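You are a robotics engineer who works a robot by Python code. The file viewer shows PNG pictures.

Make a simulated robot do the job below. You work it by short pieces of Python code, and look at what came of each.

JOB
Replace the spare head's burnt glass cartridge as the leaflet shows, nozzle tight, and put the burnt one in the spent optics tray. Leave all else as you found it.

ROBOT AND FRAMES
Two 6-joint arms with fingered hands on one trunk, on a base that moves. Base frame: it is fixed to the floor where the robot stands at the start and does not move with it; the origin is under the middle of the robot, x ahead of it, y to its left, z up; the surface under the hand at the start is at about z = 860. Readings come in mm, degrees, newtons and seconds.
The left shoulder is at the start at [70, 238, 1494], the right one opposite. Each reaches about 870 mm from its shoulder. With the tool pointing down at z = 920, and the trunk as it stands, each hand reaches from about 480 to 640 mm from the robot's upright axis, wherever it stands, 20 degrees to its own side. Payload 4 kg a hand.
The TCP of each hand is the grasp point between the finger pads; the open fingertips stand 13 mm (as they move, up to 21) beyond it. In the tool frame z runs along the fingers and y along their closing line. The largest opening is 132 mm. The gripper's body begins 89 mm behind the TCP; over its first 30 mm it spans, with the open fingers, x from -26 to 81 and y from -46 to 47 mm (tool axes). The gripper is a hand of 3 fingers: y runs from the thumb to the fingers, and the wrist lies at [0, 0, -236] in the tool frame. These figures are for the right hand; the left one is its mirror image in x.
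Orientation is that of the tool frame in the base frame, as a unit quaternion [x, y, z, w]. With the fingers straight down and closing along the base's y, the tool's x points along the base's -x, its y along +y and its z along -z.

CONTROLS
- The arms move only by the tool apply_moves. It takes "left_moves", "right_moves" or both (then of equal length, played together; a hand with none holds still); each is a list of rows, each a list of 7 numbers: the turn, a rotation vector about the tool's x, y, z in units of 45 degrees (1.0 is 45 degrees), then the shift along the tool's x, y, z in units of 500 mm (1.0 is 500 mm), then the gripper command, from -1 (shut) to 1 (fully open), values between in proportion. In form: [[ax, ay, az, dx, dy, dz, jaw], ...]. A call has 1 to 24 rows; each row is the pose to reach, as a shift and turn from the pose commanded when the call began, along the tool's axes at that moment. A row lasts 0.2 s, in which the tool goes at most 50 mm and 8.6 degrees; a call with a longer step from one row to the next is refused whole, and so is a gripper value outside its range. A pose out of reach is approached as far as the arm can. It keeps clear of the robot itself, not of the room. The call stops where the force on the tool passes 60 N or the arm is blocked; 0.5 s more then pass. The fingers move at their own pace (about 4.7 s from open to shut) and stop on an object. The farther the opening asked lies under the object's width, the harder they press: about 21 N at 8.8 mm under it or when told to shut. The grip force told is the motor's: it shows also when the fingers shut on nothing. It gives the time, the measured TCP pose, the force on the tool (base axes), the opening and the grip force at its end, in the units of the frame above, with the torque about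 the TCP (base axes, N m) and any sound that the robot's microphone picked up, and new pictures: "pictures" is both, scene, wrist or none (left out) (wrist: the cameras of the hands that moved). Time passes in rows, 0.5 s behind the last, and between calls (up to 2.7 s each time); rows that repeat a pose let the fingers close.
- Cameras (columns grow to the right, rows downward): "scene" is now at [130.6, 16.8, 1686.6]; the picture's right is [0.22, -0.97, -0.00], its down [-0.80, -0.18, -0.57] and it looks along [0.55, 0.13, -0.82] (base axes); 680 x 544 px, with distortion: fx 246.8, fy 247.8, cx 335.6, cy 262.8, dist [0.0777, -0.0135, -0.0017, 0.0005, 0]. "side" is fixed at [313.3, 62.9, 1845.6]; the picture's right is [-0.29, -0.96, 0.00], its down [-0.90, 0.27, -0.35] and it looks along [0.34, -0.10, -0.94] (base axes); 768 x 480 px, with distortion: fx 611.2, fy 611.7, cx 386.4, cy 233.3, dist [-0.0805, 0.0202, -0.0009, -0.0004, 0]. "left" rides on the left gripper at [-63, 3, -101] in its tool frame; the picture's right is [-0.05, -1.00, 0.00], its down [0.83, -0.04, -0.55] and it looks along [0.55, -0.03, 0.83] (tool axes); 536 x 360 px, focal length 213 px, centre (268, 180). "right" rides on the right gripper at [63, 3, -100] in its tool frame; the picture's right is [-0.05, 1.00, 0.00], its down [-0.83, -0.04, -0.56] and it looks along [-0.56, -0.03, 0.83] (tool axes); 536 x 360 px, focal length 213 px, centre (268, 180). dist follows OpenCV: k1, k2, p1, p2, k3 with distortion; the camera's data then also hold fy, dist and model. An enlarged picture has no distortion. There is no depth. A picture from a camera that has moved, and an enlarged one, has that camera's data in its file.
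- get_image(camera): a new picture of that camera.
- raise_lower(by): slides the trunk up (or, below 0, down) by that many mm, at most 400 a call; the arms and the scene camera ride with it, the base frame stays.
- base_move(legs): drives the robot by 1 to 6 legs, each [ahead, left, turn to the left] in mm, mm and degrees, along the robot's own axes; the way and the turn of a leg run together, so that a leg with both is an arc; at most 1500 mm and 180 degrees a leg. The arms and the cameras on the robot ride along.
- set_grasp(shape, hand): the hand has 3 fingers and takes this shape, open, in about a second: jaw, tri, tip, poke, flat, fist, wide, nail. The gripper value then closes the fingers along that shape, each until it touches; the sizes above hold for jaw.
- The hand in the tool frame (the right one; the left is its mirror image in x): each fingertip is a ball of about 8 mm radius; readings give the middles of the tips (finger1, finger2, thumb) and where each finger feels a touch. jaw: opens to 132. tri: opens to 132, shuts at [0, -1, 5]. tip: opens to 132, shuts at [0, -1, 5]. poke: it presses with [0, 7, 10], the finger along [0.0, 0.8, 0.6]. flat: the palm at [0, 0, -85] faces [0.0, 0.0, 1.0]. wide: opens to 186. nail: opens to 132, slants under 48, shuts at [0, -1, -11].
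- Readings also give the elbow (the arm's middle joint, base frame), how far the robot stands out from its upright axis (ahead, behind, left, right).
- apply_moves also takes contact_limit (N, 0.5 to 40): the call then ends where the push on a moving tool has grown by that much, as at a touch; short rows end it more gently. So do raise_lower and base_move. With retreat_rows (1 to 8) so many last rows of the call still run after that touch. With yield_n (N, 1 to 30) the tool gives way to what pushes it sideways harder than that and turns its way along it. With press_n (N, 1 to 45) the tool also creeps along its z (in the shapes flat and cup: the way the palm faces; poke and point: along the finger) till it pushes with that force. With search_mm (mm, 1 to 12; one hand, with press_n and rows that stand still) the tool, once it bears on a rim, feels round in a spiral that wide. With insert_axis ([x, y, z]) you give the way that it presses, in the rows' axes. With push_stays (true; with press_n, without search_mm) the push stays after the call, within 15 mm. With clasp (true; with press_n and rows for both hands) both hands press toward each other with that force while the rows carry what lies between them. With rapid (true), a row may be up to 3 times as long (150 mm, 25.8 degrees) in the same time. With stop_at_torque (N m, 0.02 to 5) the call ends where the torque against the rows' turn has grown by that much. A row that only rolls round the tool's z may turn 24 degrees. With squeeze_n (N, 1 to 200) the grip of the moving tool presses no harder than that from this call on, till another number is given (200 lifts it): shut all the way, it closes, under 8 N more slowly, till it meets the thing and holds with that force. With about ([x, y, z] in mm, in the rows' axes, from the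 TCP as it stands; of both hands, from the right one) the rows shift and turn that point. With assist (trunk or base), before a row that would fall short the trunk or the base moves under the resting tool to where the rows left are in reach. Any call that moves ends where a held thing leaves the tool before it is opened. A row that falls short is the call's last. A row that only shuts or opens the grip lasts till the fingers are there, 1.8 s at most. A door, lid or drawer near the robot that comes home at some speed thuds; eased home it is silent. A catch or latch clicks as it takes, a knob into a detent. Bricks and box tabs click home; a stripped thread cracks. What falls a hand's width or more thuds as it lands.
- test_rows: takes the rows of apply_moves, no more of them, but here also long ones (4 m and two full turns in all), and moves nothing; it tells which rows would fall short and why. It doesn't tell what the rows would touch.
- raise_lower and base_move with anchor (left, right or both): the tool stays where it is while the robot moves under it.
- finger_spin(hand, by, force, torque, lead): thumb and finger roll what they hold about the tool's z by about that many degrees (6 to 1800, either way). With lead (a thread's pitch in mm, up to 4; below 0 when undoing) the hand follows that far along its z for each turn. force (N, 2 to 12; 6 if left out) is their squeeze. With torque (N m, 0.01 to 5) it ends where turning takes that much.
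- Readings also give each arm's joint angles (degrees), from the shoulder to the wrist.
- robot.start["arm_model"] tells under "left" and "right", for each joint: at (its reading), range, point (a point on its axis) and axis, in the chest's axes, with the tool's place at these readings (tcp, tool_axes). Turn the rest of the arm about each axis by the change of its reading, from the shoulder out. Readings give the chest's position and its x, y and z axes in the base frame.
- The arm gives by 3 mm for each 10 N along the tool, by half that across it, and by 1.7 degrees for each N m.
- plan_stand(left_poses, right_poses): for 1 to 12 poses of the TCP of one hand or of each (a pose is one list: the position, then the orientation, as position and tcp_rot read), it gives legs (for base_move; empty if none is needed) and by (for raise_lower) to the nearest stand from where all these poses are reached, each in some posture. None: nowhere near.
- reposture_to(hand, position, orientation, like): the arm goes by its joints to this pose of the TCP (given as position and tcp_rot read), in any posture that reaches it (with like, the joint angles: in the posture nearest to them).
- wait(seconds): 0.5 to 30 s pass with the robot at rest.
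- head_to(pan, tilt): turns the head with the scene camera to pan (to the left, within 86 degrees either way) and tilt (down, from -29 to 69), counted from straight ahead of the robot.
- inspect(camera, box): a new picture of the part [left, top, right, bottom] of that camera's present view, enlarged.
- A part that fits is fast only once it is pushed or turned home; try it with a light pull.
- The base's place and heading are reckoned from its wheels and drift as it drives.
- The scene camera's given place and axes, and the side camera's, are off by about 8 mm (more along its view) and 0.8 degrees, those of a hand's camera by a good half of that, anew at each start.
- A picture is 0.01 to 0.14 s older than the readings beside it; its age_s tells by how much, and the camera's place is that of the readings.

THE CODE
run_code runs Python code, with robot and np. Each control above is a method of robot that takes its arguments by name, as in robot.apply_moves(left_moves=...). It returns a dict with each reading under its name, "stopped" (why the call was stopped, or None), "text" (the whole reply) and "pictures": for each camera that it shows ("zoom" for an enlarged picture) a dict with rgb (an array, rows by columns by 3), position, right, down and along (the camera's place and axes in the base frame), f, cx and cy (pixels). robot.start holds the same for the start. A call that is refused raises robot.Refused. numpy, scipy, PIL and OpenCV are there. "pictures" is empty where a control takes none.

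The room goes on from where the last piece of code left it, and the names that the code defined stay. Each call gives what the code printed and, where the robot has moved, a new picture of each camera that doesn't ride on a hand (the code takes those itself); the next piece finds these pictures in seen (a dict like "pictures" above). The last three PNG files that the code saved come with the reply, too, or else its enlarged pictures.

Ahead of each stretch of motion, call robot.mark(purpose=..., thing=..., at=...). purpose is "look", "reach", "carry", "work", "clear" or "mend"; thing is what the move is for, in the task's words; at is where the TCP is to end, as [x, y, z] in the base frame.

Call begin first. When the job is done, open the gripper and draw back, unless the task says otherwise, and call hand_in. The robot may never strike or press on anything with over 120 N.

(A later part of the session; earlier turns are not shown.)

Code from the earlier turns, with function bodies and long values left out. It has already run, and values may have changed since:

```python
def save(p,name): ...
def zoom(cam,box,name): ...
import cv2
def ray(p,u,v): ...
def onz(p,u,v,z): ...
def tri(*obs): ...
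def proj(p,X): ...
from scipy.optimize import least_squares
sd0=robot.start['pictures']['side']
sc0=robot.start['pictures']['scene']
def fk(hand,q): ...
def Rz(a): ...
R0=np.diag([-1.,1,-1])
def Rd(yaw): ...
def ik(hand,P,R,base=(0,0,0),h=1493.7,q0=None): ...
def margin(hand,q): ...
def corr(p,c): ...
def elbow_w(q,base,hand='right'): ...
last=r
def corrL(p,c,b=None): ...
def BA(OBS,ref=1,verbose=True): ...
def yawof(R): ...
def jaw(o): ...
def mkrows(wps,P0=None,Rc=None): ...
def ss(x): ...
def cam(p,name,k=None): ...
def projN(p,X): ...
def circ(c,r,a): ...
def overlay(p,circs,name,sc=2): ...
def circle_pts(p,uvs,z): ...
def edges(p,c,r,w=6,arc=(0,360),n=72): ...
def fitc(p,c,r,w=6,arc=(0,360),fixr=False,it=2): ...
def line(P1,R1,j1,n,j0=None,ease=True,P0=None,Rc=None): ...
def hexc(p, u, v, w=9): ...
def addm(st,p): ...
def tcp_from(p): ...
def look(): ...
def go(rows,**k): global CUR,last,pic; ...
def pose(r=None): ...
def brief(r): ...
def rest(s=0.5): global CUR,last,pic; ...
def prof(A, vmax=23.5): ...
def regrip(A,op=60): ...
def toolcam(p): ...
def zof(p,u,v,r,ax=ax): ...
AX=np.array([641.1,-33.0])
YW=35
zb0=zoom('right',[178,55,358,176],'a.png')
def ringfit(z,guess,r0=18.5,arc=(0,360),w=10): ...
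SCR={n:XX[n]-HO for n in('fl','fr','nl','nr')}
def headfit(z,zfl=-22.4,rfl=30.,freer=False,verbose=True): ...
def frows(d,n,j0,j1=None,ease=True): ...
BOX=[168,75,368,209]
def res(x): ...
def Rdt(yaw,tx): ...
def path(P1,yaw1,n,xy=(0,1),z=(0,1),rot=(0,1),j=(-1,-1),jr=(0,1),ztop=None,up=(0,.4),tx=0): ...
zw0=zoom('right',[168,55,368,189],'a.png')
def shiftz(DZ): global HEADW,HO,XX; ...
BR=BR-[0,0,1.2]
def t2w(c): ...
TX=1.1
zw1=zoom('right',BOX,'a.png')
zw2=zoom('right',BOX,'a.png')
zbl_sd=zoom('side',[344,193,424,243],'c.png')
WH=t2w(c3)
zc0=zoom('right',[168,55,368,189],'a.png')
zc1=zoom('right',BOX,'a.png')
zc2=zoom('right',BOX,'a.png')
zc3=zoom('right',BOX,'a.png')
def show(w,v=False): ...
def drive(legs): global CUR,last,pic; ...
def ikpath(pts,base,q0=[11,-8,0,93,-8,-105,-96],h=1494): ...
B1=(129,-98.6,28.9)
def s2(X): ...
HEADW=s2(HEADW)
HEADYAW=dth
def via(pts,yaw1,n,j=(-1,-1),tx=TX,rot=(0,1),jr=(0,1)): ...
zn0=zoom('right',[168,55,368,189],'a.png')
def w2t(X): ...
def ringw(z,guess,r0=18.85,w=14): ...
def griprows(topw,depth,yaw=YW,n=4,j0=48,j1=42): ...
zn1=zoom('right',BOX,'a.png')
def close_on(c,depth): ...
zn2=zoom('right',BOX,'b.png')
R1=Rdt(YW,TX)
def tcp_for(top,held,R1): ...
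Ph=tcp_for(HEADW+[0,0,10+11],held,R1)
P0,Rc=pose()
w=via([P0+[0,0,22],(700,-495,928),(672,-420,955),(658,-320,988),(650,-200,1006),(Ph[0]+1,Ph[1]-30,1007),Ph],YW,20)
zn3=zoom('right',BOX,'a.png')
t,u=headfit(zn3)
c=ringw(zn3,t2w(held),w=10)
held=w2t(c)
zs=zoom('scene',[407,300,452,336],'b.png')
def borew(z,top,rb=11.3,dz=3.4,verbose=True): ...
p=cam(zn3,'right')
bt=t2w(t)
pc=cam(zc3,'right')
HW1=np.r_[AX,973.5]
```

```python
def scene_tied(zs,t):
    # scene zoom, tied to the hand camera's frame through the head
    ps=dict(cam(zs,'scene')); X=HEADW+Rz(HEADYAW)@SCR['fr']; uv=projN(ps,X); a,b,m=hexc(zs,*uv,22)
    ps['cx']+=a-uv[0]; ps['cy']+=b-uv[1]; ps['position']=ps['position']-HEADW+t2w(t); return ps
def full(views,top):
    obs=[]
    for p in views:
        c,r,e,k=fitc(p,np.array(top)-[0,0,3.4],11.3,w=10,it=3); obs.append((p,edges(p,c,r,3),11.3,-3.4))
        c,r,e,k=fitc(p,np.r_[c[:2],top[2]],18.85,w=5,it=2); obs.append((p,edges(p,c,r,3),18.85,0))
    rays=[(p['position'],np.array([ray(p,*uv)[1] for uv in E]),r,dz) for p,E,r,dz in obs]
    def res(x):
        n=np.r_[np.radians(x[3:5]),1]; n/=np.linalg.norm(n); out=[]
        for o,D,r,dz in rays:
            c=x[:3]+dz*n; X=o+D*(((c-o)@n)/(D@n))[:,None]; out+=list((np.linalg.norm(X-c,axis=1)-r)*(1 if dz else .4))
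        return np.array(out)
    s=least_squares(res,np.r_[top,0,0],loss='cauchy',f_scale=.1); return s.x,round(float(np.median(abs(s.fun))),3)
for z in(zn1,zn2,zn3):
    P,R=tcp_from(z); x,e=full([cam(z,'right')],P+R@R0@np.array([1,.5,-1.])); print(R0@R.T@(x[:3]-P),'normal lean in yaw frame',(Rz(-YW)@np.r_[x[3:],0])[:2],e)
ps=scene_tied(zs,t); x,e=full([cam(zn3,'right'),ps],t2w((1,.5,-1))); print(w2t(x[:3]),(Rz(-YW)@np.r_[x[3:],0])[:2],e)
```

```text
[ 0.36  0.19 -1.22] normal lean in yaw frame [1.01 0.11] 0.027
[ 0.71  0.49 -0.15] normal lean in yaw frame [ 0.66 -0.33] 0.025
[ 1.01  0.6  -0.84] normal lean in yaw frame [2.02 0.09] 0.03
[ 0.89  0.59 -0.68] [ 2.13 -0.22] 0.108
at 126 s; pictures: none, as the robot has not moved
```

```python
held=np.array([.95,.6,-.75])
def seat_rows(top_target,held,over=3,R1=None,step=1.5):
    R1=Rdt(YW,TX) if R1 is None else R1
    P0,Rc=pose(); P1=tcp_for(top_target,held,R1); dz=P0[2]-P1[2]
    w=[(np.r_[P0[:2]+(P1[:2]-P0[:2])*.6,P0[2]-.5],R1,-1)]
    for d in np.arange(1.5,dz+over+.01,step): w.append((np.r_[P1[:2],P0[2]-d],R1,-1))
    return w
w=seat_rows(t2w(t)+[0,0,10],held); go(mkrows(w),contact_limit=2.5)
zn4=zoom('right',BOX,'a.png'); t,u=headfit(zn4); zs=zoom('scene',[407,300,452,336],'b.png')
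def report(z,h,guess):
    x,e=full([cam(z,'right')],guess); d=x[:3]-(t2w(t)+[0,0,h]); print('ring top minus seated top (yaw frame)',Rz(-YW)@d,'lean',(Rz(-YW)@np.r_[x[3:],0])[:2],'in tool',w2t(x[:3]),e); return x
x=report(zn4,10,t2w(held))
```

```text
t 128.7 P [640.49 -37.81 986.07] read [639.9, -36.7, 982.3] yaw 35.1 tilt [-0.6   0.87] F [0.3, -0.3, 0.5] M [0.0, 0.0, 0.03] open 32.0 grip 5.5 q [11.0, -7.2, 0.0, 90.4, -6.1, -101.4, -96.5] tips [[11.7, 22.5, 5.1], [-11.8, 24.4, 5.7], [0.3, -23.9, 4.6]] stopped stopped in row 9 (right hand): the force on the tool changed by as much as was asked; the commanded pose now lies on the row's line, as far along as the tool got
    right_touch: [[9.2, 17.2, 4.9], [-7.8, 19.0, 4.5], [-1.2, -17.2, 3.4]]
    right joints allow a turn about the tool's z of: [260.0, -70.0]
    stopped in row 9 (right hand): the force on the tool changed by as much as was asked; the commanded pose now lies on the row's line, as far along as the tool got
boss top in tool [  1.3    0.6  -10.48] prior [  1.72   1.14 -12.59] rot [-0.04  0.02  0.07] dr -0.0 ['fr', 'nl'] 30 cost 3.55
ring top minus seated top (yaw frame) [-0.6   0.17  0.21] lean [0.62 0.04] in tool [ 0.7   0.96 -0.27] 0.032
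at 129 s; pictures: scene, side, a.png, b.png
```

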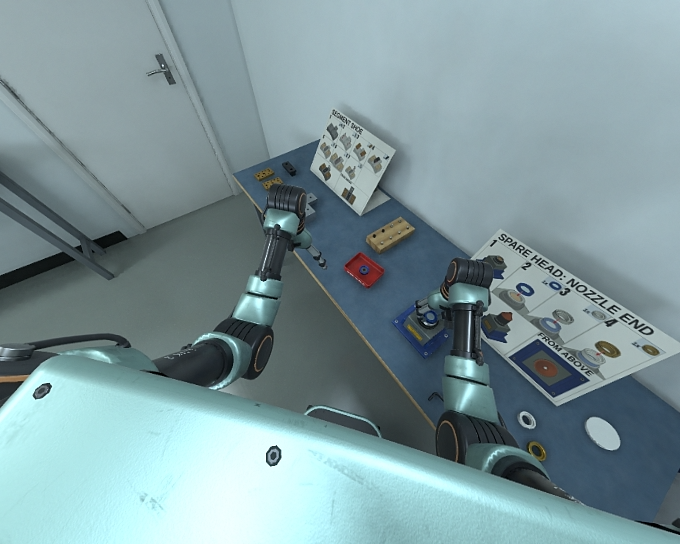

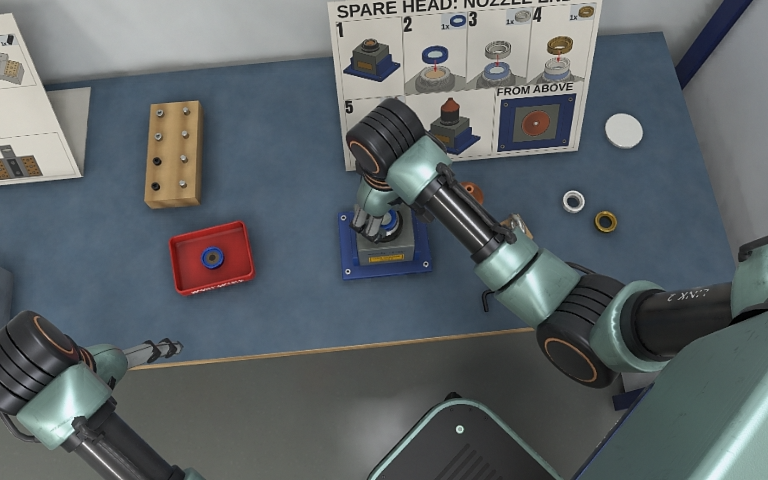

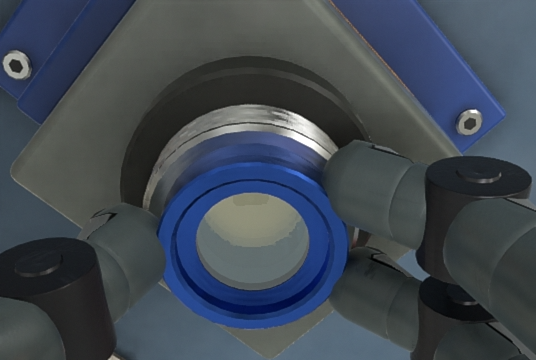

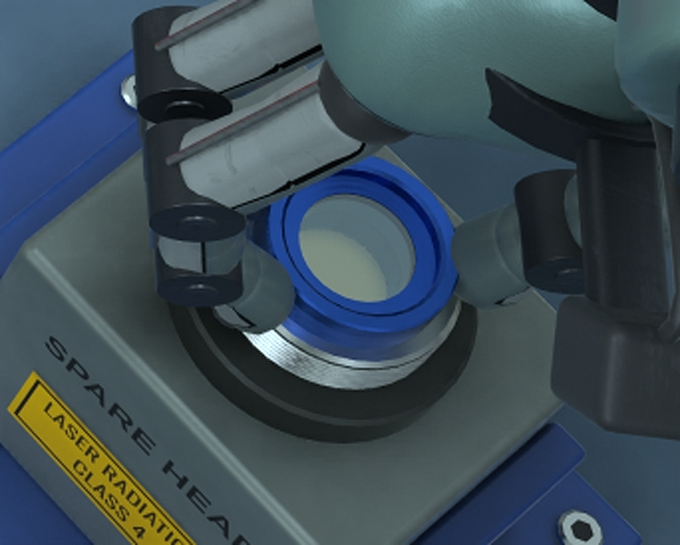

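```python
robot.mark(purpose='clear',thing='new glass cartridge',at=[641,-36,1010])
go([[0,0,0,0,0,0,jaw(46)]])
zn5=zoom('right',BOX,'/tmp/x.png'); t,u=headfit(zn5); x=report(zn5,10,t2w(t)+[0,0,10])
assert abs(x[2]-t2w(t)[2]-10)<1.3
WH2=s2(WH); BR2=s2(BR)
robot.mark(purpose='reach',thing='white ring',at=[float(WH2[0]),float(WH2[1]),876])
w=path([WH2[0]+.5,WH2[1]-.8,898],YW,18,xy=(.1,.75),ztop=1014,up=(0,.25),z=(.5,1),j=(jaw(46),jaw(48)),tx=TX); show(w,True)
go(mkrows(w))
zw6=zoom('right',[168,55,368,189],'a.png'); c=ringw(zw6,WH2); c=borew(zw6,c)
znew_sd=zoom('side',[344,193,424,243],'b.png'); znew_sc=zoom('scene',[407,300,452,336],'c.png')
for z in(zbl_sd,znew_sd): print(fitc(cam(z,'side',0),(*AX,983.5-3.4),11.3,w=10,it=3))
```

```text
t 129.9 P [640.33 -37.79 985.8 ] read [639.8, -36.7, 982.1] yaw 35.1 tilt [-0.58  0.89] F [-0.5, -0.1, -0.3] M [0.03, -0.01, 0.02] open 45.4 grip 0.1 q [11.0, -7.2, 0.0, 90.4, -6.1, -101.3, -96.5] tips [[11.9, 31.5, 5.9], [-12.4, 30.3, 4.5], [0.2, -31.6, 3.9]] stopped None
    left_mean force: [-0.02, 0.16, -0.18]
    right_mean force: [0.07, -0.01, 0.64]
    right joints allow a turn about the tool's z of: [260.0, -70.0]
boss top in tool [  1.39   0.58 -10.32] prior [  1.83   1.03 -12.32] rot [-0.06  0.04  0.07] dr -0.0 ['fr', 'nl'] 30 cost 5.21
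ring top minus seated top (yaw frame) [-0.65  0.11  0.31] lean [ 0.67 -0.07] in tool [ 0.75  0.88 -0.01] 0.029
[640. -38. 989.] 35 46 | [640. -38. 998.] 35 46 | [ 640.  -48. 1007.] 35 46 | [ 638.  -69. 1013.] 35 46 | [ 636.  -99. 1014.] 35 47 | [ 633. -137. 1014.] 35 47 | [ 630. -178. 1014.] 35 47 | [ 627. -221. 1014.] 35 47 | [ 623. -263. 1014.] 35 47 | [ 621. -302. 1010.] 35 47 | [ 618. -334.  999.] 35 47 | [ 616. -359.  984.] 35 47 | [ 615. -372.  966.] 35 47 | [ 615. -374.  946.] 35 48 | [ 615. -374.  928.] 35 48 | [ 615. -374.  913.] 35 48 | [ 615. -374.  902.] 35 48 | [ 615. -374.  898.] 35 48 | 
t 134.4 P [ 614.55 -373.03  893.88] read [614.0, -373.5, 893.9] yaw 35.1 tilt [-0.51  0.93] F [-0.2, 0.9, 0.1] M [-0.02, 0.02, 0.04] open 47.2 grip 0.1 q [-22.6, 43.7, 0.0, 90.9, 44.6, -68.0, -96.5] tips [[12.3, 32.8, 5.6], [-11.8, 30.9, 4.9], [0.2, -31.6, 3.9]] stopped None
    right joints allow a turn about the tool's z of: [260.0, -70.0]
ring world [ 614.19 -372.64  874.74] r 18.68 err 0.04 70 tool [ -0.11   0.16 -19.15]
bore-> top [ 614.23 -372.63  874.63] r 11.29 err 0.02 72 tool [ -0.07   0.15 -19.25]
(array([641.14, -33.1 , 980.1 ]), 11.38, 0.02, 72)
(array([640.79, -33.2 , 980.1 ]), 11.39, 0.01, 72)
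at 134 s; pictures: scene, side, a.png, b.png, c.png
```

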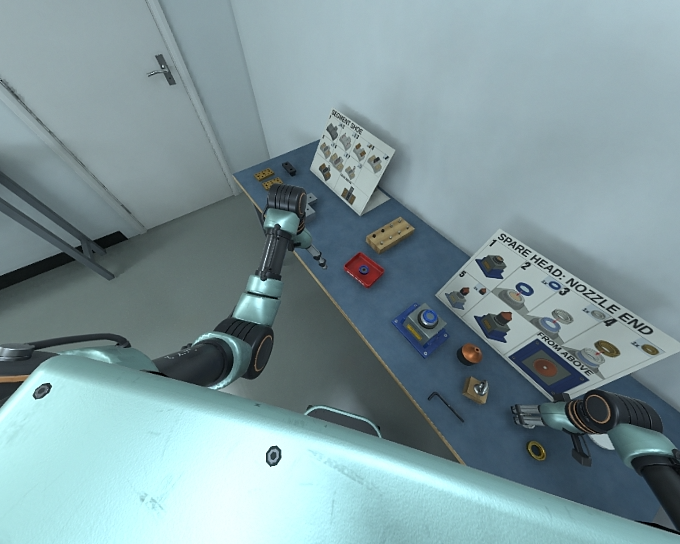

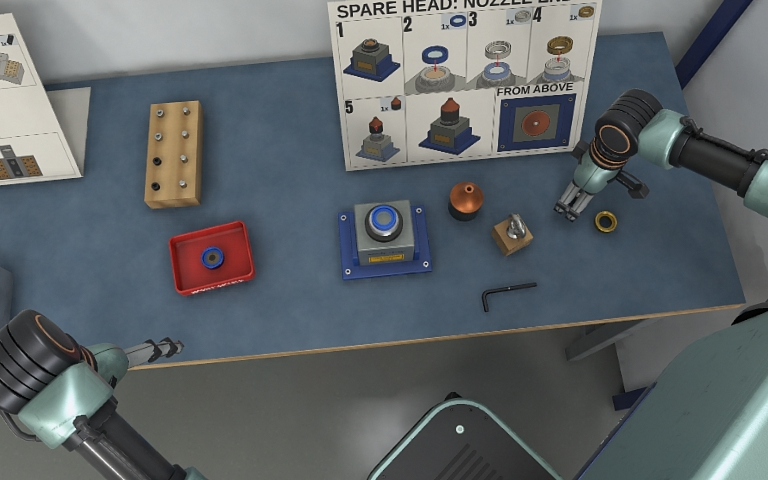

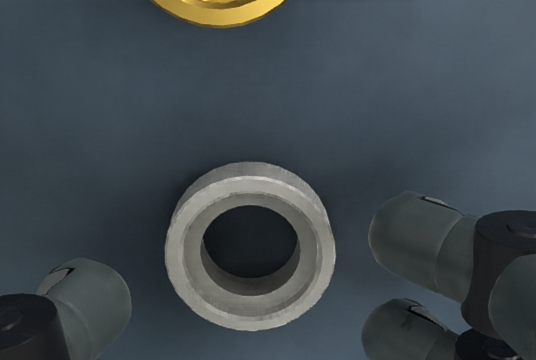

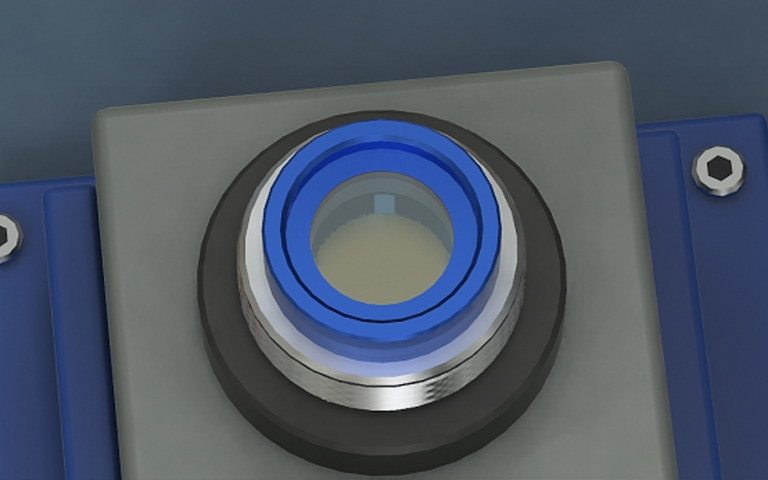

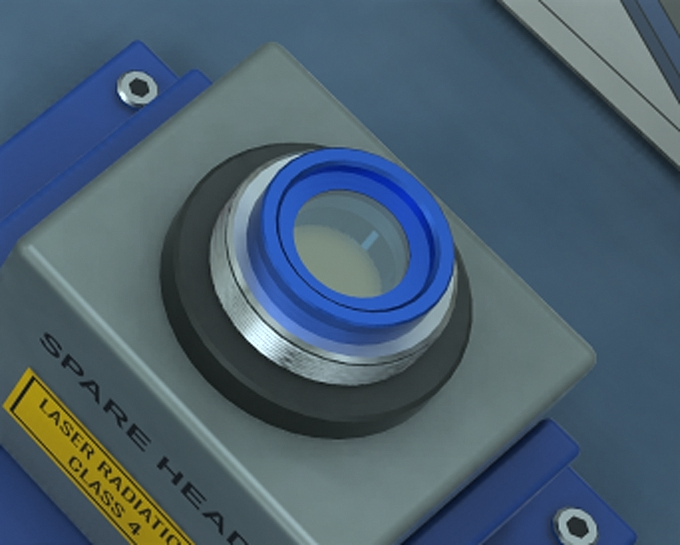

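```python
w=griprows(c,3.3); go(mkrows(w))
zw7=zoom('right',BOX,'/tmp/x.png'); c=ringw(zw7,c); c=borew(zw7,c)
close_on(c,3.7)
zw8=zoom('right',BOX,'/tmp/x.png'); c=borew(zw8,t2w((0,1,-1))); held=w2t(c)
assert held[2]>-2 and 29<last['right_opening']<34
Ph=tcp_for(HEADW+[0,0,20+12],held,R1)+[0,-1,0]; print(Ph)
robot.mark(purpose='carry',thing='white ring',at=[float(Ph[0]),float(Ph[1]),994])
P0,Rc=pose()
w=[(P0,Rc,-1)]+path(Ph,YW,18,xy=(.25,.95),ztop=1018,up=(0,.55),z=(.78,1),tx=TX); show(w,True)
go(mkrows(w))
zw9=zoom('right',BOX,'a.png'); t,u=headfit(zw9); c=borew(zw9,t2w(held)); x=report(zw9,20,c)
zs=zoom('scene',[407,300,452,336],'b.png')
```

```text
t 135.7 P [ 613.25 -374.06  878.2 ] read [611.9, -373.3, 877.7] yaw 34.5 tilt [-0.7   0.92] F [-0.4, 0.0, 0.3] M [0.0, 0.0, 0.02] open 42.0 grip 0.0 q [-21.0, 40.9, 0.0, 87.4, 42.8, -67.2, -98.5] tips [[11.2, 28.8, 4.2], [-11.7, 28.4, 4.6], [0.0, -29.3, 3.3]] stopped None
    right joints allow a turn about the tool's z of: [270.0, -70.0]
ring world [ 614.34 -373.55  875.68] r 19.05 err 0.05 69 tool [ 1.19 -0.24 -2.52]
bore-> top [ 614.37 -373.56  875.59] r 11.29 err 0.0 71 tool [ 1.21 -0.27 -2.61]
corr [ 1.21 -1.27 -1.66]
t 136.9 P [ 615.07 -372.52  875.64] read [615.2, -374.1, 874.1] yaw 34.6 tilt [-0.84  1.03] F [-0.4, 0.5, 0.4] M [0.01, -0.03, -0.04] open 31.1 grip 5.0 q [-20.4, 40.6, 0.0, 86.9, 42.6, -67.4, -98.8] tips [[12.4, 23.6, 5.2], [-12.7, 23.0, 4.9], [0.2, -24.0, 4.4]] stopped None
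    right_touch: [[8.0, 18.5, 5.0], [-7.8, 18.1, 4.8], [-0.5, -17.6, 4.2]]
    right joints allow a turn about the tool's z of: [270.0, -70.0]
bore-> top [ 613.91 -371.56  874.84] r 11.32 err 0.04 72 tool [-0.41  1.44 -0.83]
[ 642.28  -37.65 1006.31]
[ 615. -373.  876.] 35 0 | [ 615. -373.  880.] 35 0 | [ 615. -373.  891.] 35 0 | [ 615. -373.  907.] 35 0 | [ 615. -373.  927.] 35 0 | [ 615. -371.  948.] 35 0 | [ 616. -359.  969.] 35 0 | [ 618. -338.  989.] 35 0 | [ 620. -309. 1004.] 35 0 | [ 623. -275. 1015.] 35 0 | [ 626. -237. 1018.] 35 0 | [ 629. -197. 1018.] 35 0 | [ 633. -158. 1018.] 35 0 | [ 636. -121. 1018.] 35 0 | [ 638.  -88. 1018.] 35 0 | [ 640.  -62. 1016.] 35 0 | [ 642.  -45. 1012.] 35 0 | [ 642.  -38. 1008.] 35 0 | [ 642.  -38. 1006.] 35 0 | 
t 141.8 P [ 641.71  -38.47 1006.77] read [640.9, -38.9, 1005.8] yaw 35.1 tilt [-0.57  0.98] F [-0.3, -0.1, -0.6] M [-0.01, 0.03, 0.0] open 29.9 grip 6.4 q [11.4, -7.3, 0.0, 94.0, -6.3, -105.2, -96.9] tips [[12.4, 23.6, 5.2], [-12.7, 23.0, 4.9], [0.2, -24.0, 4.4]] stopped None
    right_touch: [[7.2, 18.4, 4.9], [-8.4, 17.9, 4.6], [-0.1, -17.0, 4.5]]
    right joints allow a turn about the tool's z of: [270.0, -70.0]
boss top in tool [  1.37   1.45 -33.02] prior [  1.04   1.95 -33.31] rot [-0.02  0.1   0.15] dr -0.0 ['fr', 'nl'] 30 cost 2.59
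bore-> top [ 640.27  -37.59 1006.14] r 11.32 err 0.05 71 tool [-0.67  1.53 -0.66]
ring top minus seated top (yaw frame) [-1.92 -0.5  11.93] lean [-0.74  0.96] in tool [-0.49  1.59 -1.08] 0.022
at 142 s; pictures: scene, side, x.png, a.png, b.png
```

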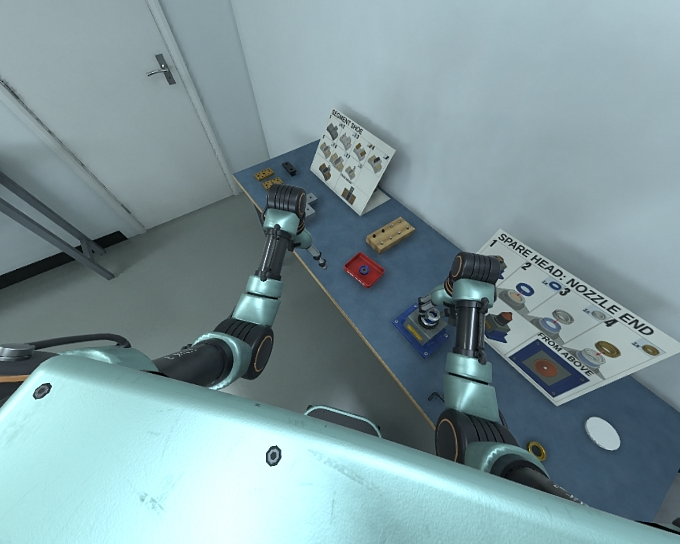

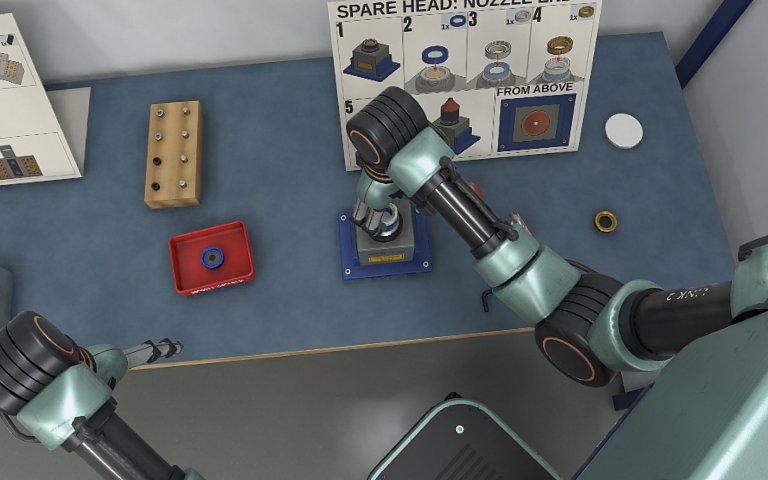

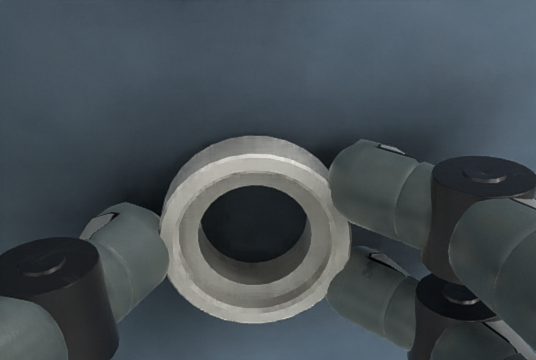

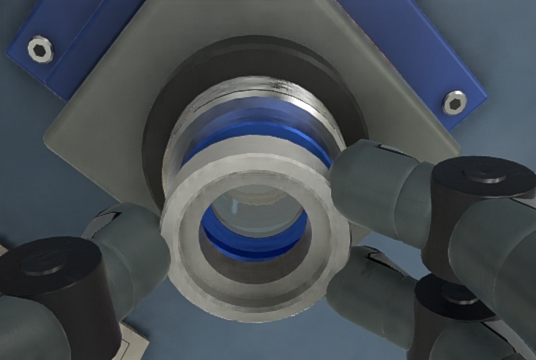

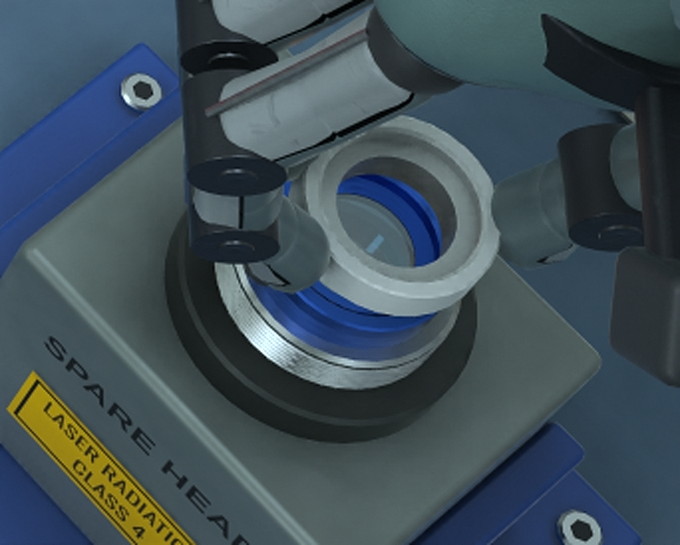

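```python
held=np.array([-.55,1.55,-.9])
w=seat_rows(t2w(t)+[-.3,-.1,20],held); go(mkrows(w),contact_limit=2.5)
zw10=zoom('right',BOX,'a.png'); t,u=headfit(zw10); zs=zoom('scene',[407,300,452,336],'b.png')
x=report(zw10,20,t2w(held))
```

```text
t 144.7 P [642.2  -39.12 995.48] read [640.6, -37.7, 994.7] yaw 34.9 tilt [-0.54  0.96] F [-0.2, -0.5, 0.2] M [0.0, 0.0, 0.0] open 30.9 grip 7.1 q [11.4, -7.2, 0.0, 91.7, -6.1, -103.0, -96.6] tips [[12.4, 23.2, 5.3], [-12.7, 23.0, 4.9], [0.2, -24.0, 4.4]] stopped stopped in row 11 (right hand): the force on the tool changed by as much as was asked; the commanded pose now lies on the row's line, as far along as the tool got
    right_touch: [[7.9, 17.5, 5.2], [-8.3, 17.5, 5.1], [0.0, -16.8, 4.4]]
    right joints allow a turn about the tool's z of: [260.0, -70.0]
    stopped in row 11 (right hand): the force on the tool changed by as much as was asked; the commanded pose now lies on the row's line, as far along as the tool got
boss top in tool [  1.48   2.66 -25.49] prior [  1.02   3.01 -22.04] rot [-0.    0.02  0.3 ] dr -0.0 ['nl'] 18 cost 10.08
ring top minus seated top (yaw frame) [-2.02 -1.88  4.95] lean [-0.01  0.06] in tool [-0.49  1.25 -0.51] 0.024
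at 145 s; pictures: scene, side, a.png, b.png
```

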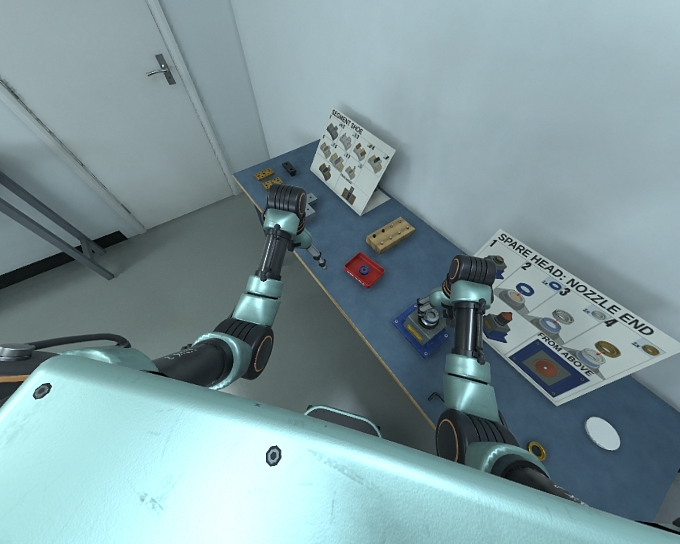

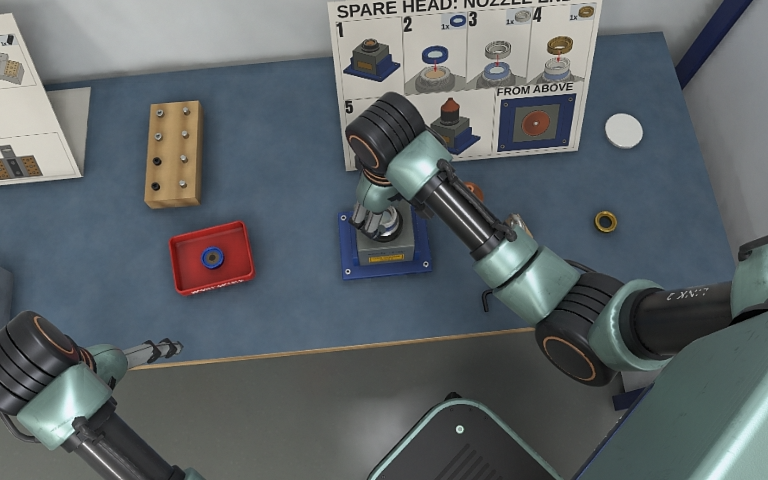

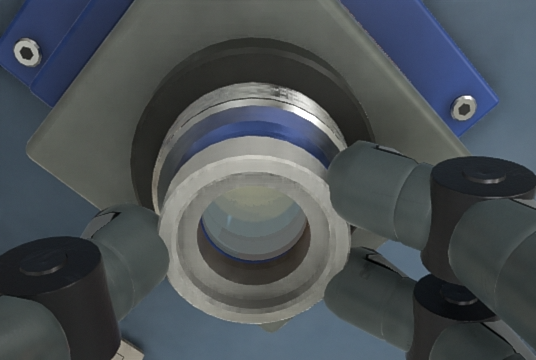

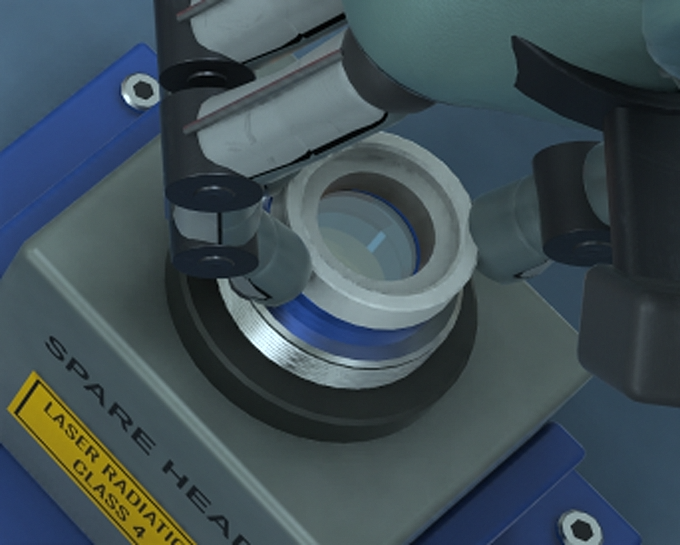

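```python
_hexc=hexc
def hexc(p,u,v,w=9):
    im=np.asarray(p['rgb']).astype(float); g=im[...,0]
    rr=w*.62; yy,xx=np.mgrid[-w:w+1,-w:w+1]; d=np.hypot(xx,yy); K=((d<rr*1.15)&(d>rr*.6)).astype(float); K/=K.sum(); K2=(d<rr*.35).astype(float); K3=(d>rr*1.5).astype(float)
    R_=cv2.filter2D(g,-1,K-.6*K2/K2.sum()-.4*K3/K3.sum()); k=int(w*.7)
    ya,xa=max(0,int(v)-k),max(0,int(u)-k); sub=R_[ya:int(v)+k+1,xa:int(u)+k+1]; i,j=np.unravel_index(sub.argmax(),sub.shape)
    return _hexc(p,xa+j,ya+i,w)
_headfit=headfit
def headfit(z,**k):
    global HEADW
    keep=HEADW.copy(); t,u=_headfit(z,verbose=False); HEADW=t2w(t)
    try: return _headfit(z,**k)
    finally: HEADW=keep
t,u=headfit(zw10); x=report(zw10,20,t2w(held))
```

```text
boss top in tool [ -0.4    1.16 -20.72] prior [  0.52   2.27 -20.67] rot [-0.    0.07 -0.02] dr -0.0 ['fr', 'nl'] 18 cost 0.77
ring top minus seated top (yaw frame) [-0.13 -0.3   0.21] lean [-0.01  0.06] in tool [-0.49  1.25 -0.51] 0.024
at 145 s; pictures: none, as the robot has not moved
```

```python
robot.mark(purpose='clear',thing='white ring',at=[641,-36,1020])
go([[0,0,0,0,0,0,jaw(46)]])
zw11=zoom('right',BOX,'/tmp/x.png'); t,u=headfit(zw11); x=report(zw11,20,t2w(t)+[0,0,20]); woff=x[:3]-(t2w(t)+[0,0,20])
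assert abs(woff[2])<1.3
robot.mark(purpose='reach',thing='brass ring',at=[float(BR2[0]),float(BR2[1]),876])
w=path([BR2[0]+.5,BR2[1]-.8,898],YW,19,xy=(.1,.77),ztop=1022,up=(0,.25),z=(.5,1),j=(jaw(46),jaw(48)),tx=TX); show(w,True)
go(mkrows(w))
zb6=zoom('right',[168,55,368,189],'a.png'); c=ringw(zb6,BR2); c=borew(zb6,c)
zwh_sd=zoom('side',[344,193,424,243],'b.png'); zwh_sc=zoom('scene',[407,300,452,336],'c.png')
print(fitc(cam(zwh_sd,'side',0),(*AX,993.5-3.4),11.3,w=10,it=3))
```

```text
t 145.9 P [643.59 -36.05 995.48] read [640.8, -35.9, 993.4] yaw 35.0 tilt [-0.46  1.01] F [0.5, -0.5, -0.4] M [0.02, 0.01, 0.0] open 45.6 grip 0.1 q [11.4, -7.3, 0.0, 91.7, -6.2, -102.9, -96.6] tips [[12.2, 31.1, 5.2], [-12.6, 30.8, 5.2], [-0.3, -32.0, 4.4]] stopped None
    left_mean force: [-0.11, 0.19, -0.1]
    right_mean force: [-0.16, 0.15, 0.56]
    right joints allow a turn about the tool's z of: [260.0, -70.0]
boss top in tool [ -0.56   0.62 -20.47] prior [ -1.26   1.26 -20.44] rot [-0.11  0.03  0.03] dr -0.0 ['fr', 'nl'] 23 cost 3.81
ring top minus seated top (yaw frame) [-0.13 -0.57  0.13] lean [-0.09  0.31] in tool [-0.62  0.44 -0.33] 0.03
[644. -36. 999.] 35 46 | [ 644.  -36. 1006.] 35 46 | [ 642.  -44. 1014.] 35 46 | [ 638.  -63. 1020.] 35 46 | [ 631.  -92. 1022.] 35 47 | [ 624. -128. 1022.] 35 47 | [ 615. -168. 1022.] 35 47 | [ 606. -212. 1022.] 35 47 | [ 596. -256. 1022.] 35 47 | [ 587. -298. 1021.] 35 47 | [ 578. -337. 1014.] 35 47 | [ 571. -370. 1001.] 35 47 | [ 566. -394.  984.] 35 47 | [ 563. -408.  965.] 35 47 | [ 562. -411.  945.] 35 48 | [ 562. -411.  927.] 35 48 | [ 562. -411.  912.] 35 48 | [ 562. -411.  902.] 35 48 | [ 562. -411.  898.] 35 48 | 
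Traceback (most recent call last):
  File "code63", line 6, in <module>
    w=path([BR2[0]+.5,BR2[1]-.8,898],YW,19,xy=(.1,.77),ztop=1022,up=(0,.25),z=(.5,1),j=(jaw(46),jaw(48)),tx=TX); show(w,True)
                                                                                                                 ~~~~^^^^^^^^
  File "code47", line 6, in show
    assert t.startswith('every row'),t
           ~~~~~~~~~~~~^^^^^^^^^^^^^
AssertionError: right hand would fall short: row 12, 13, 14 (row 12: the arm can't take that pose from this posture; short by 23.0 mm and 0.0 degrees; another posture of the arm reaches the last pose; with assist the robot looks for a place from which the rows are in reach)
right fingertips at the last pose, as now bent (base frame): [[533.0, -394.0, 891.0], [553.0, -380.0, 891.0], [580.0, -439.0, 891.0]]
at 146 s; pictures: scene, side, x.png
```

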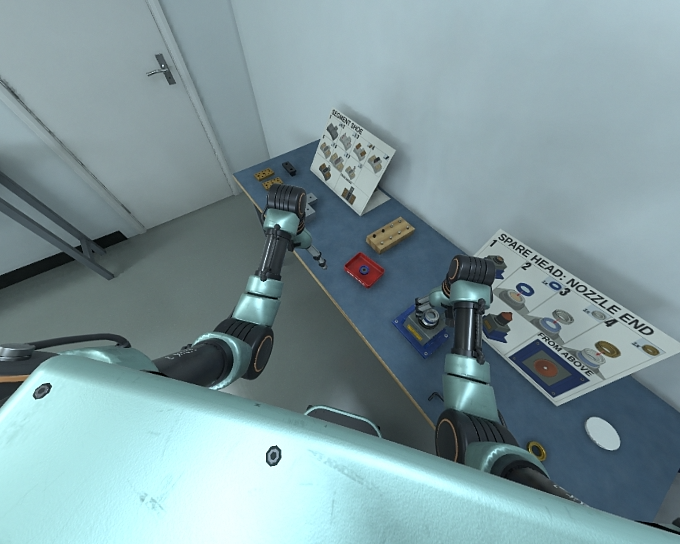

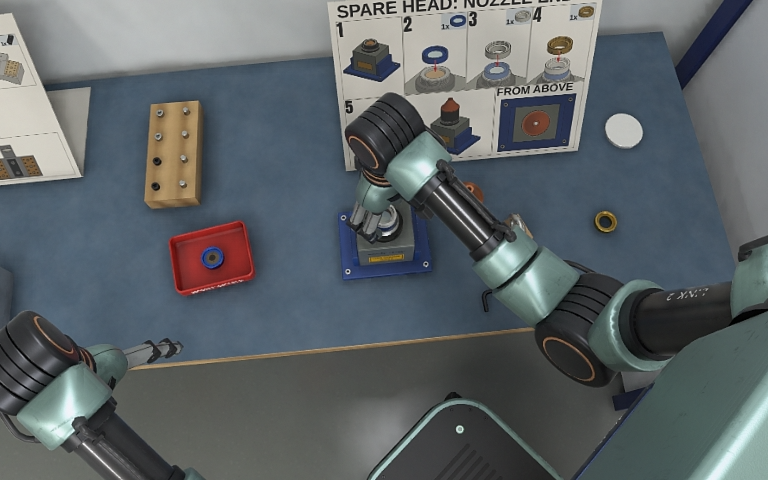

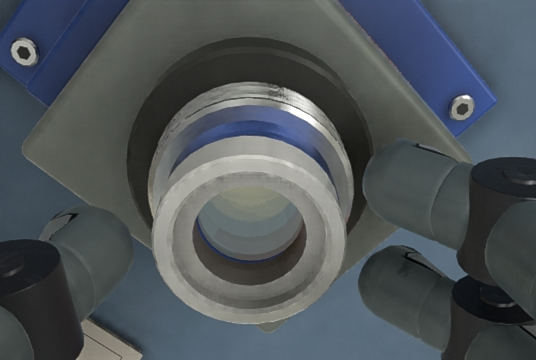

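```python
B2=tuple(last['robot x, y, heading'])
mid=[(638,-160,1016),(630,-280,992),(615,-350,957),(585,-394,922)]
ikpath([(641,-36,1016)]+mid+[(562,-411,898),(562,-411,876)],B2)
P0,Rc=pose()
w=via([P0+[0,0,20]]+mid+[(BR2[0]+.5,BR2[1]-.8,898)],YW,18,j=(jaw(46),jaw(48))); show(w,True)
```

```text
[ 641  -36 1016] [  12.   -7.    0.   95.   -6. -107.  -97.] 0.0 [ 371. -188. 1190.]
[ 638 -160 1016] [   1.   15.    0.  107.   17. -107.  -91.] 0.0 [ 376. -326. 1186.]
[ 630 -280  992] [-15.  42.   0. 108.  42. -89. -84.] 0.0 [ 381. -473. 1257.]
[ 615 -350  957] [-27.  54.   0. 103.  50. -72. -86.] 0.0 [ 377. -523. 1311.]
[ 585 -394  922] [-35.  56.   0.  99.  52. -60. -88.] 0.0 [ 363. -540. 1330.]
[ 562 -411  898] [-38.  53.   0.  97.  51. -56. -91.] 0.0 [ 346. -540. 1326.]
[ 562 -411  876] [-35.  48.   0.  92.  48. -57. -95.] 0.0 [ 334. -524. 1300.]
[ 644.  -36. 1003.] 35 46 | [ 644.  -36. 1015.] 35 46 | [ 643.  -41. 1016.] 35 46 | [ 643.  -58. 1016.] 35 46 | [ 641.  -91. 1016.] 35 47 | [ 639. -131. 1016.] 35 47 | [ 638. -169. 1016.] 35 47 | [ 636. -203. 1012.] 35 47 | [ 634. -239. 1004.] 35 47 | [ 631. -273.  994.] 35 47 | [ 626. -306.  982.] 35 47 | [ 620. -335.  966.] 35 47 | [ 611. -360.  951.] 35 47 | [ 598. -380.  936.] 35 48 | [ 585. -394.  922.] 35 48 | [ 574. -403.  911.] 35 48 | [ 566. -409.  902.] 35 48 | [ 562. -411.  898.] 35 48 |
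at 146 s; pictures: scene, side
```

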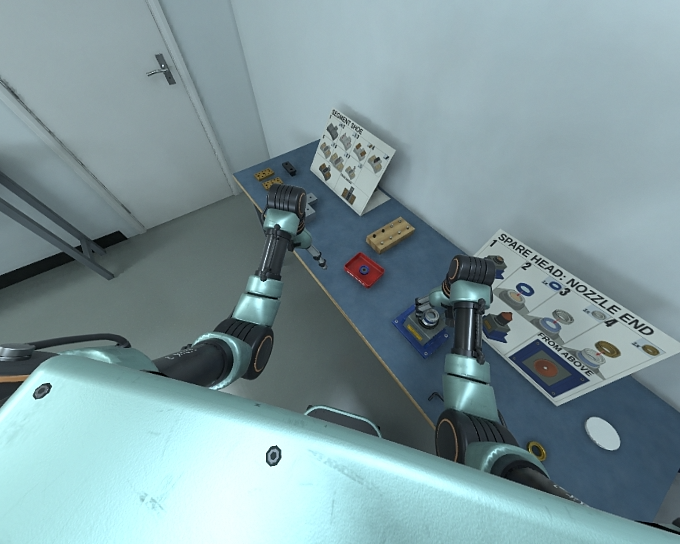

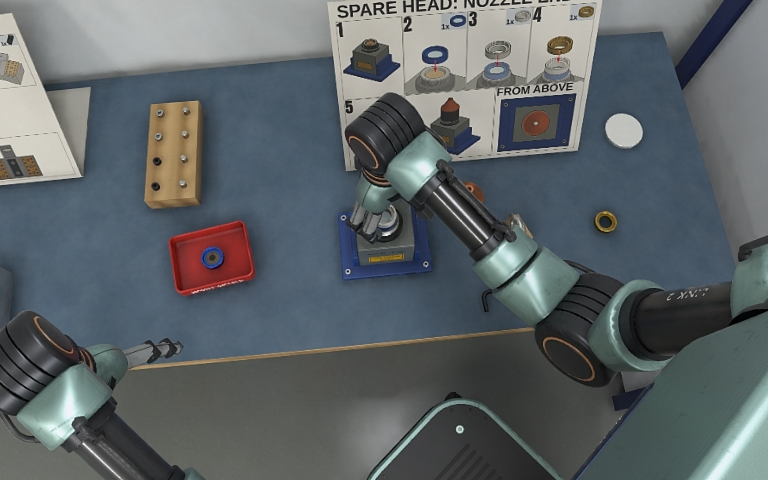

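```python
sdk=cam(sd0,'side',0); sck=cam(sc0,'scene',0)
def vint(a,b):
    o1,d1=ray(*a);o2,d2=ray(*b); k=np.linalg.solve(np.c_[d1[:2],-d2[:2]],(o2-o1)[:2]); return o1[:2]+k[0]*d1[:2]
sfun=lambda X: -(0.196*X[0]+0.98*X[1])
for X in [onz(sdk,613,397,0),onz(sdk,615,409,0),onz(sck,458,443,0),onz(sdk,615,345,100),onz(sdk,624,388,100),onz(sck,474,372,100),onz(sck,466,440,100),onz(sdk,745,302,860),onz(sdk,662,32,860)]: print(X,round(sfun(X)))
print(tri((sdk,625,392),(sck,466,442)))
z=zoom('side',[600,0,768,105],'a.png')
```

```text
[ 268.67 -626.23    0.  ] 561
[ 234.78 -618.09    0.  ] 560
[ 266.21 -623.48    0.  ] 559
[ 404.44 -653.44  100.  ] 561
[ 284.3  -628.95  100.  ] 561
[ 622.46 -693.95  100.  ] 558
[ 281.05 -624.73  100.  ] 557
[ 362.59 -585.08  860.  ] 502
[ 905.98 -694.32  860.  ] 503
(array([ 273.19, -628.11,   93.8 ]), [1.4, 1.4])
at 146 s; pictures: a.png
```

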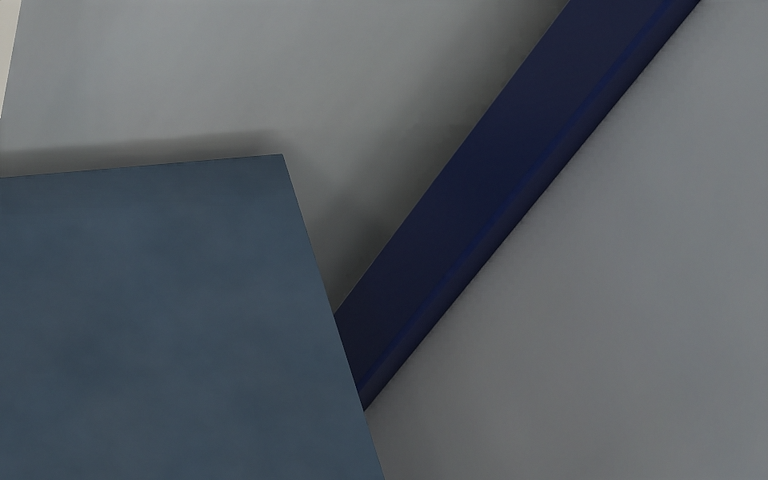

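```python
def sel(P,tx,base):
    q=np.array([-20,45,0,100,45,-75,-90.]); q,e=ik('right',P,Rdt(YW,tx),base,q0=q); return round(sfun(elbow_w(q,base))),round(e,1)
print([sel(P,TX,B2) for P in[(618,-334,999),(616,-359,984),(615,-372,966)]])
print([sel(P,tx,B1) for P,tx in[((583,-311,1025),-6.5),((576,-342,1016),-7.8),((570,-368,1003),-9),((566,-389,987),-10),((565,-385,983),-8.5),((570,-360,1002),-7),((577,-327,1016),-5.2),((586,-288,1023),-3.6)]])
print([sel(P,TX,B2) for P,R,j in w[8:]])
mid=[(641,-160,1016),(638,-275,988),(628,-345,945),(594,-390,910)]
w=via([P0+[0,0,20]]+mid+[(BR2[0]+.5,BR2[1]-.8,896)],YW,18,j=(jaw(46),jaw(48))); show(w,True)
print([sel(P,TX,B2) for P,R,j in w[8:]])
print(projN(sdk,np.array(last['right_elbow'])),last['right_elbow'])
```

```text
[(448, np.float64(0.0)), (456, np.float64(0.0)), (455, np.float64(0.0))]
[(450, np.float64(0.0)), (468, np.float64(0.0)), (467, np.float64(0.0)), (469, np.float64(0.0)), (472, np.float64(0.0)), (469, np.float64(0.0)), (464, np.float64(0.0)), (430, np.float64(0.0))]
[(345, np.float64(0.0)), (383, np.float64(0.0)), (412, np.float64(0.0)), (431, np.float64(0.0)), (444, np.float64(0.0)), (453, np.float64(0.0)), (458, np.float64(0.0)), (460, np.float64(0.0)), (461, np.float64(0.0)), (461, np.float64(0.0))]
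[ 644.  -36. 1003.] 35 46 | [ 644.  -36. 1015.] 35 46 | [ 643.  -41. 1016.] 35 46 | [ 643.  -59. 1016.] 35 46 | [ 642.  -92. 1016.] 35 47 | [ 642. -133. 1016.] 35 47 | [ 641. -170. 1016.] 35 47 | [ 640. -205. 1010.] 35 47 | [ 639. -241. 1000.] 35 47 | [ 638. -275.  988.] 35 47 | [ 635. -306.  972.] 35 47 | [ 631. -334.  952.] 35 47 | [ 622. -358.  935.] 35 47 | [ 607. -377.  920.] 35 48 | [ 592. -392.  909.] 35 48 | [ 578. -402.  902.] 35 48 | [ 568. -408.  898.] 35 48 | [ 562. -411.  896.] 35 48 | 
[(343, np.float64(0.0)), (377, np.float64(0.0)), (401, np.float64(0.0)), (416, np.float64(0.0)), (427, np.float64(0.0)), (437, np.float64(0.0)), (446, np.float64(0.0)), (453, np.float64(0.0)), (458, np.float64(0.0)), (460, np.float64(0.0))]
[600.83 332.98] [366.0, -193.9, 1189.3]
at 146 s; pictures: scene, side
```

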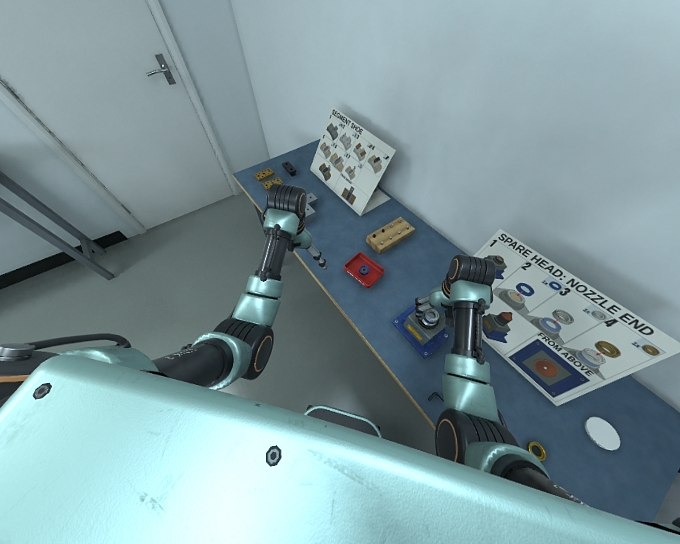

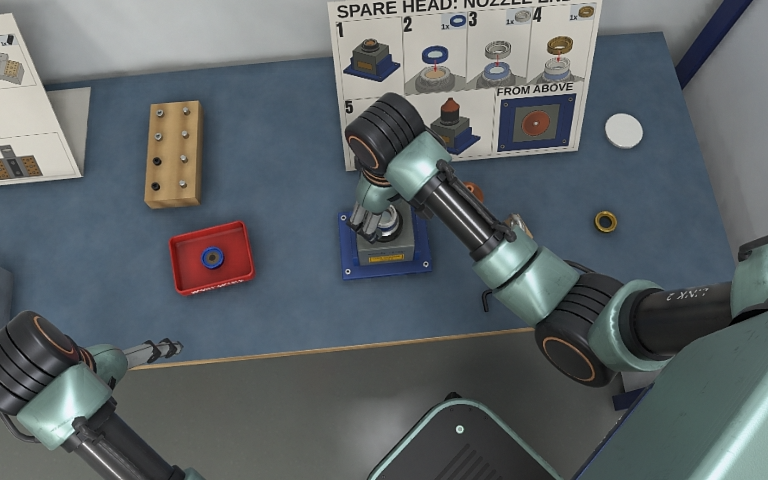

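```python
mid=[(641,-160,1019),(638,-275,990),(628,-345,947),(594,-390,913)]
w=via([P0+[0,0,24]]+mid+[(BR2[0]+.5,BR2[1]-.8,898)],YW,19,j=(jaw(46),jaw(48))); show(w)
go(mkrows(w))
zb6=zoom('right',[168,55,368,189],'a.png'); c=ringw(zb6,BR2); c=borew(zb6,c)
zwh_sd=zoom('side',[344,193,424,243],'b.png'); zwh_sc=zoom('scene',[407,300,452,336],'c.png')
print(fitc(cam(zwh_sd,'side',0),(*AX,993.5-3.4),11.3,w=10,it=3))
```

```text
t 150.8 P [ 562.05 -412.52  896.38] read [560.7, -412.3, 896.3] yaw 35.0 tilt [-0.92  0.72] F [-0.1, 0.1, -0.9] M [0.0, 0.03, 0.01] open 48.1 grip 0.0 q [-37.5, 52.6, 0.0, 97.1, 50.0, -57.3, -90.7] tips [[12.5, 32.5, 5.7], [-12.6, 30.8, 5.2], [0.5, -32.7, 3.6]] stopped None
    right joints allow a turn about the tool's z of: [260.0, -80.0]
ring world [ 562.99 -412.1   874.04] r 18.62 err 0.06 71 tool [  1.14  -0.63 -22.33]
bore-> top [ 563.   -412.14  874.25] r 11.32 err 0.02 72 tool [  1.12  -0.66 -22.11]
(array([641.34, -33.41, 990.1 ]), 11.36, 0.02, 72)
at 151 s; pictures: scene, side, a.png, b.png, c.png
```

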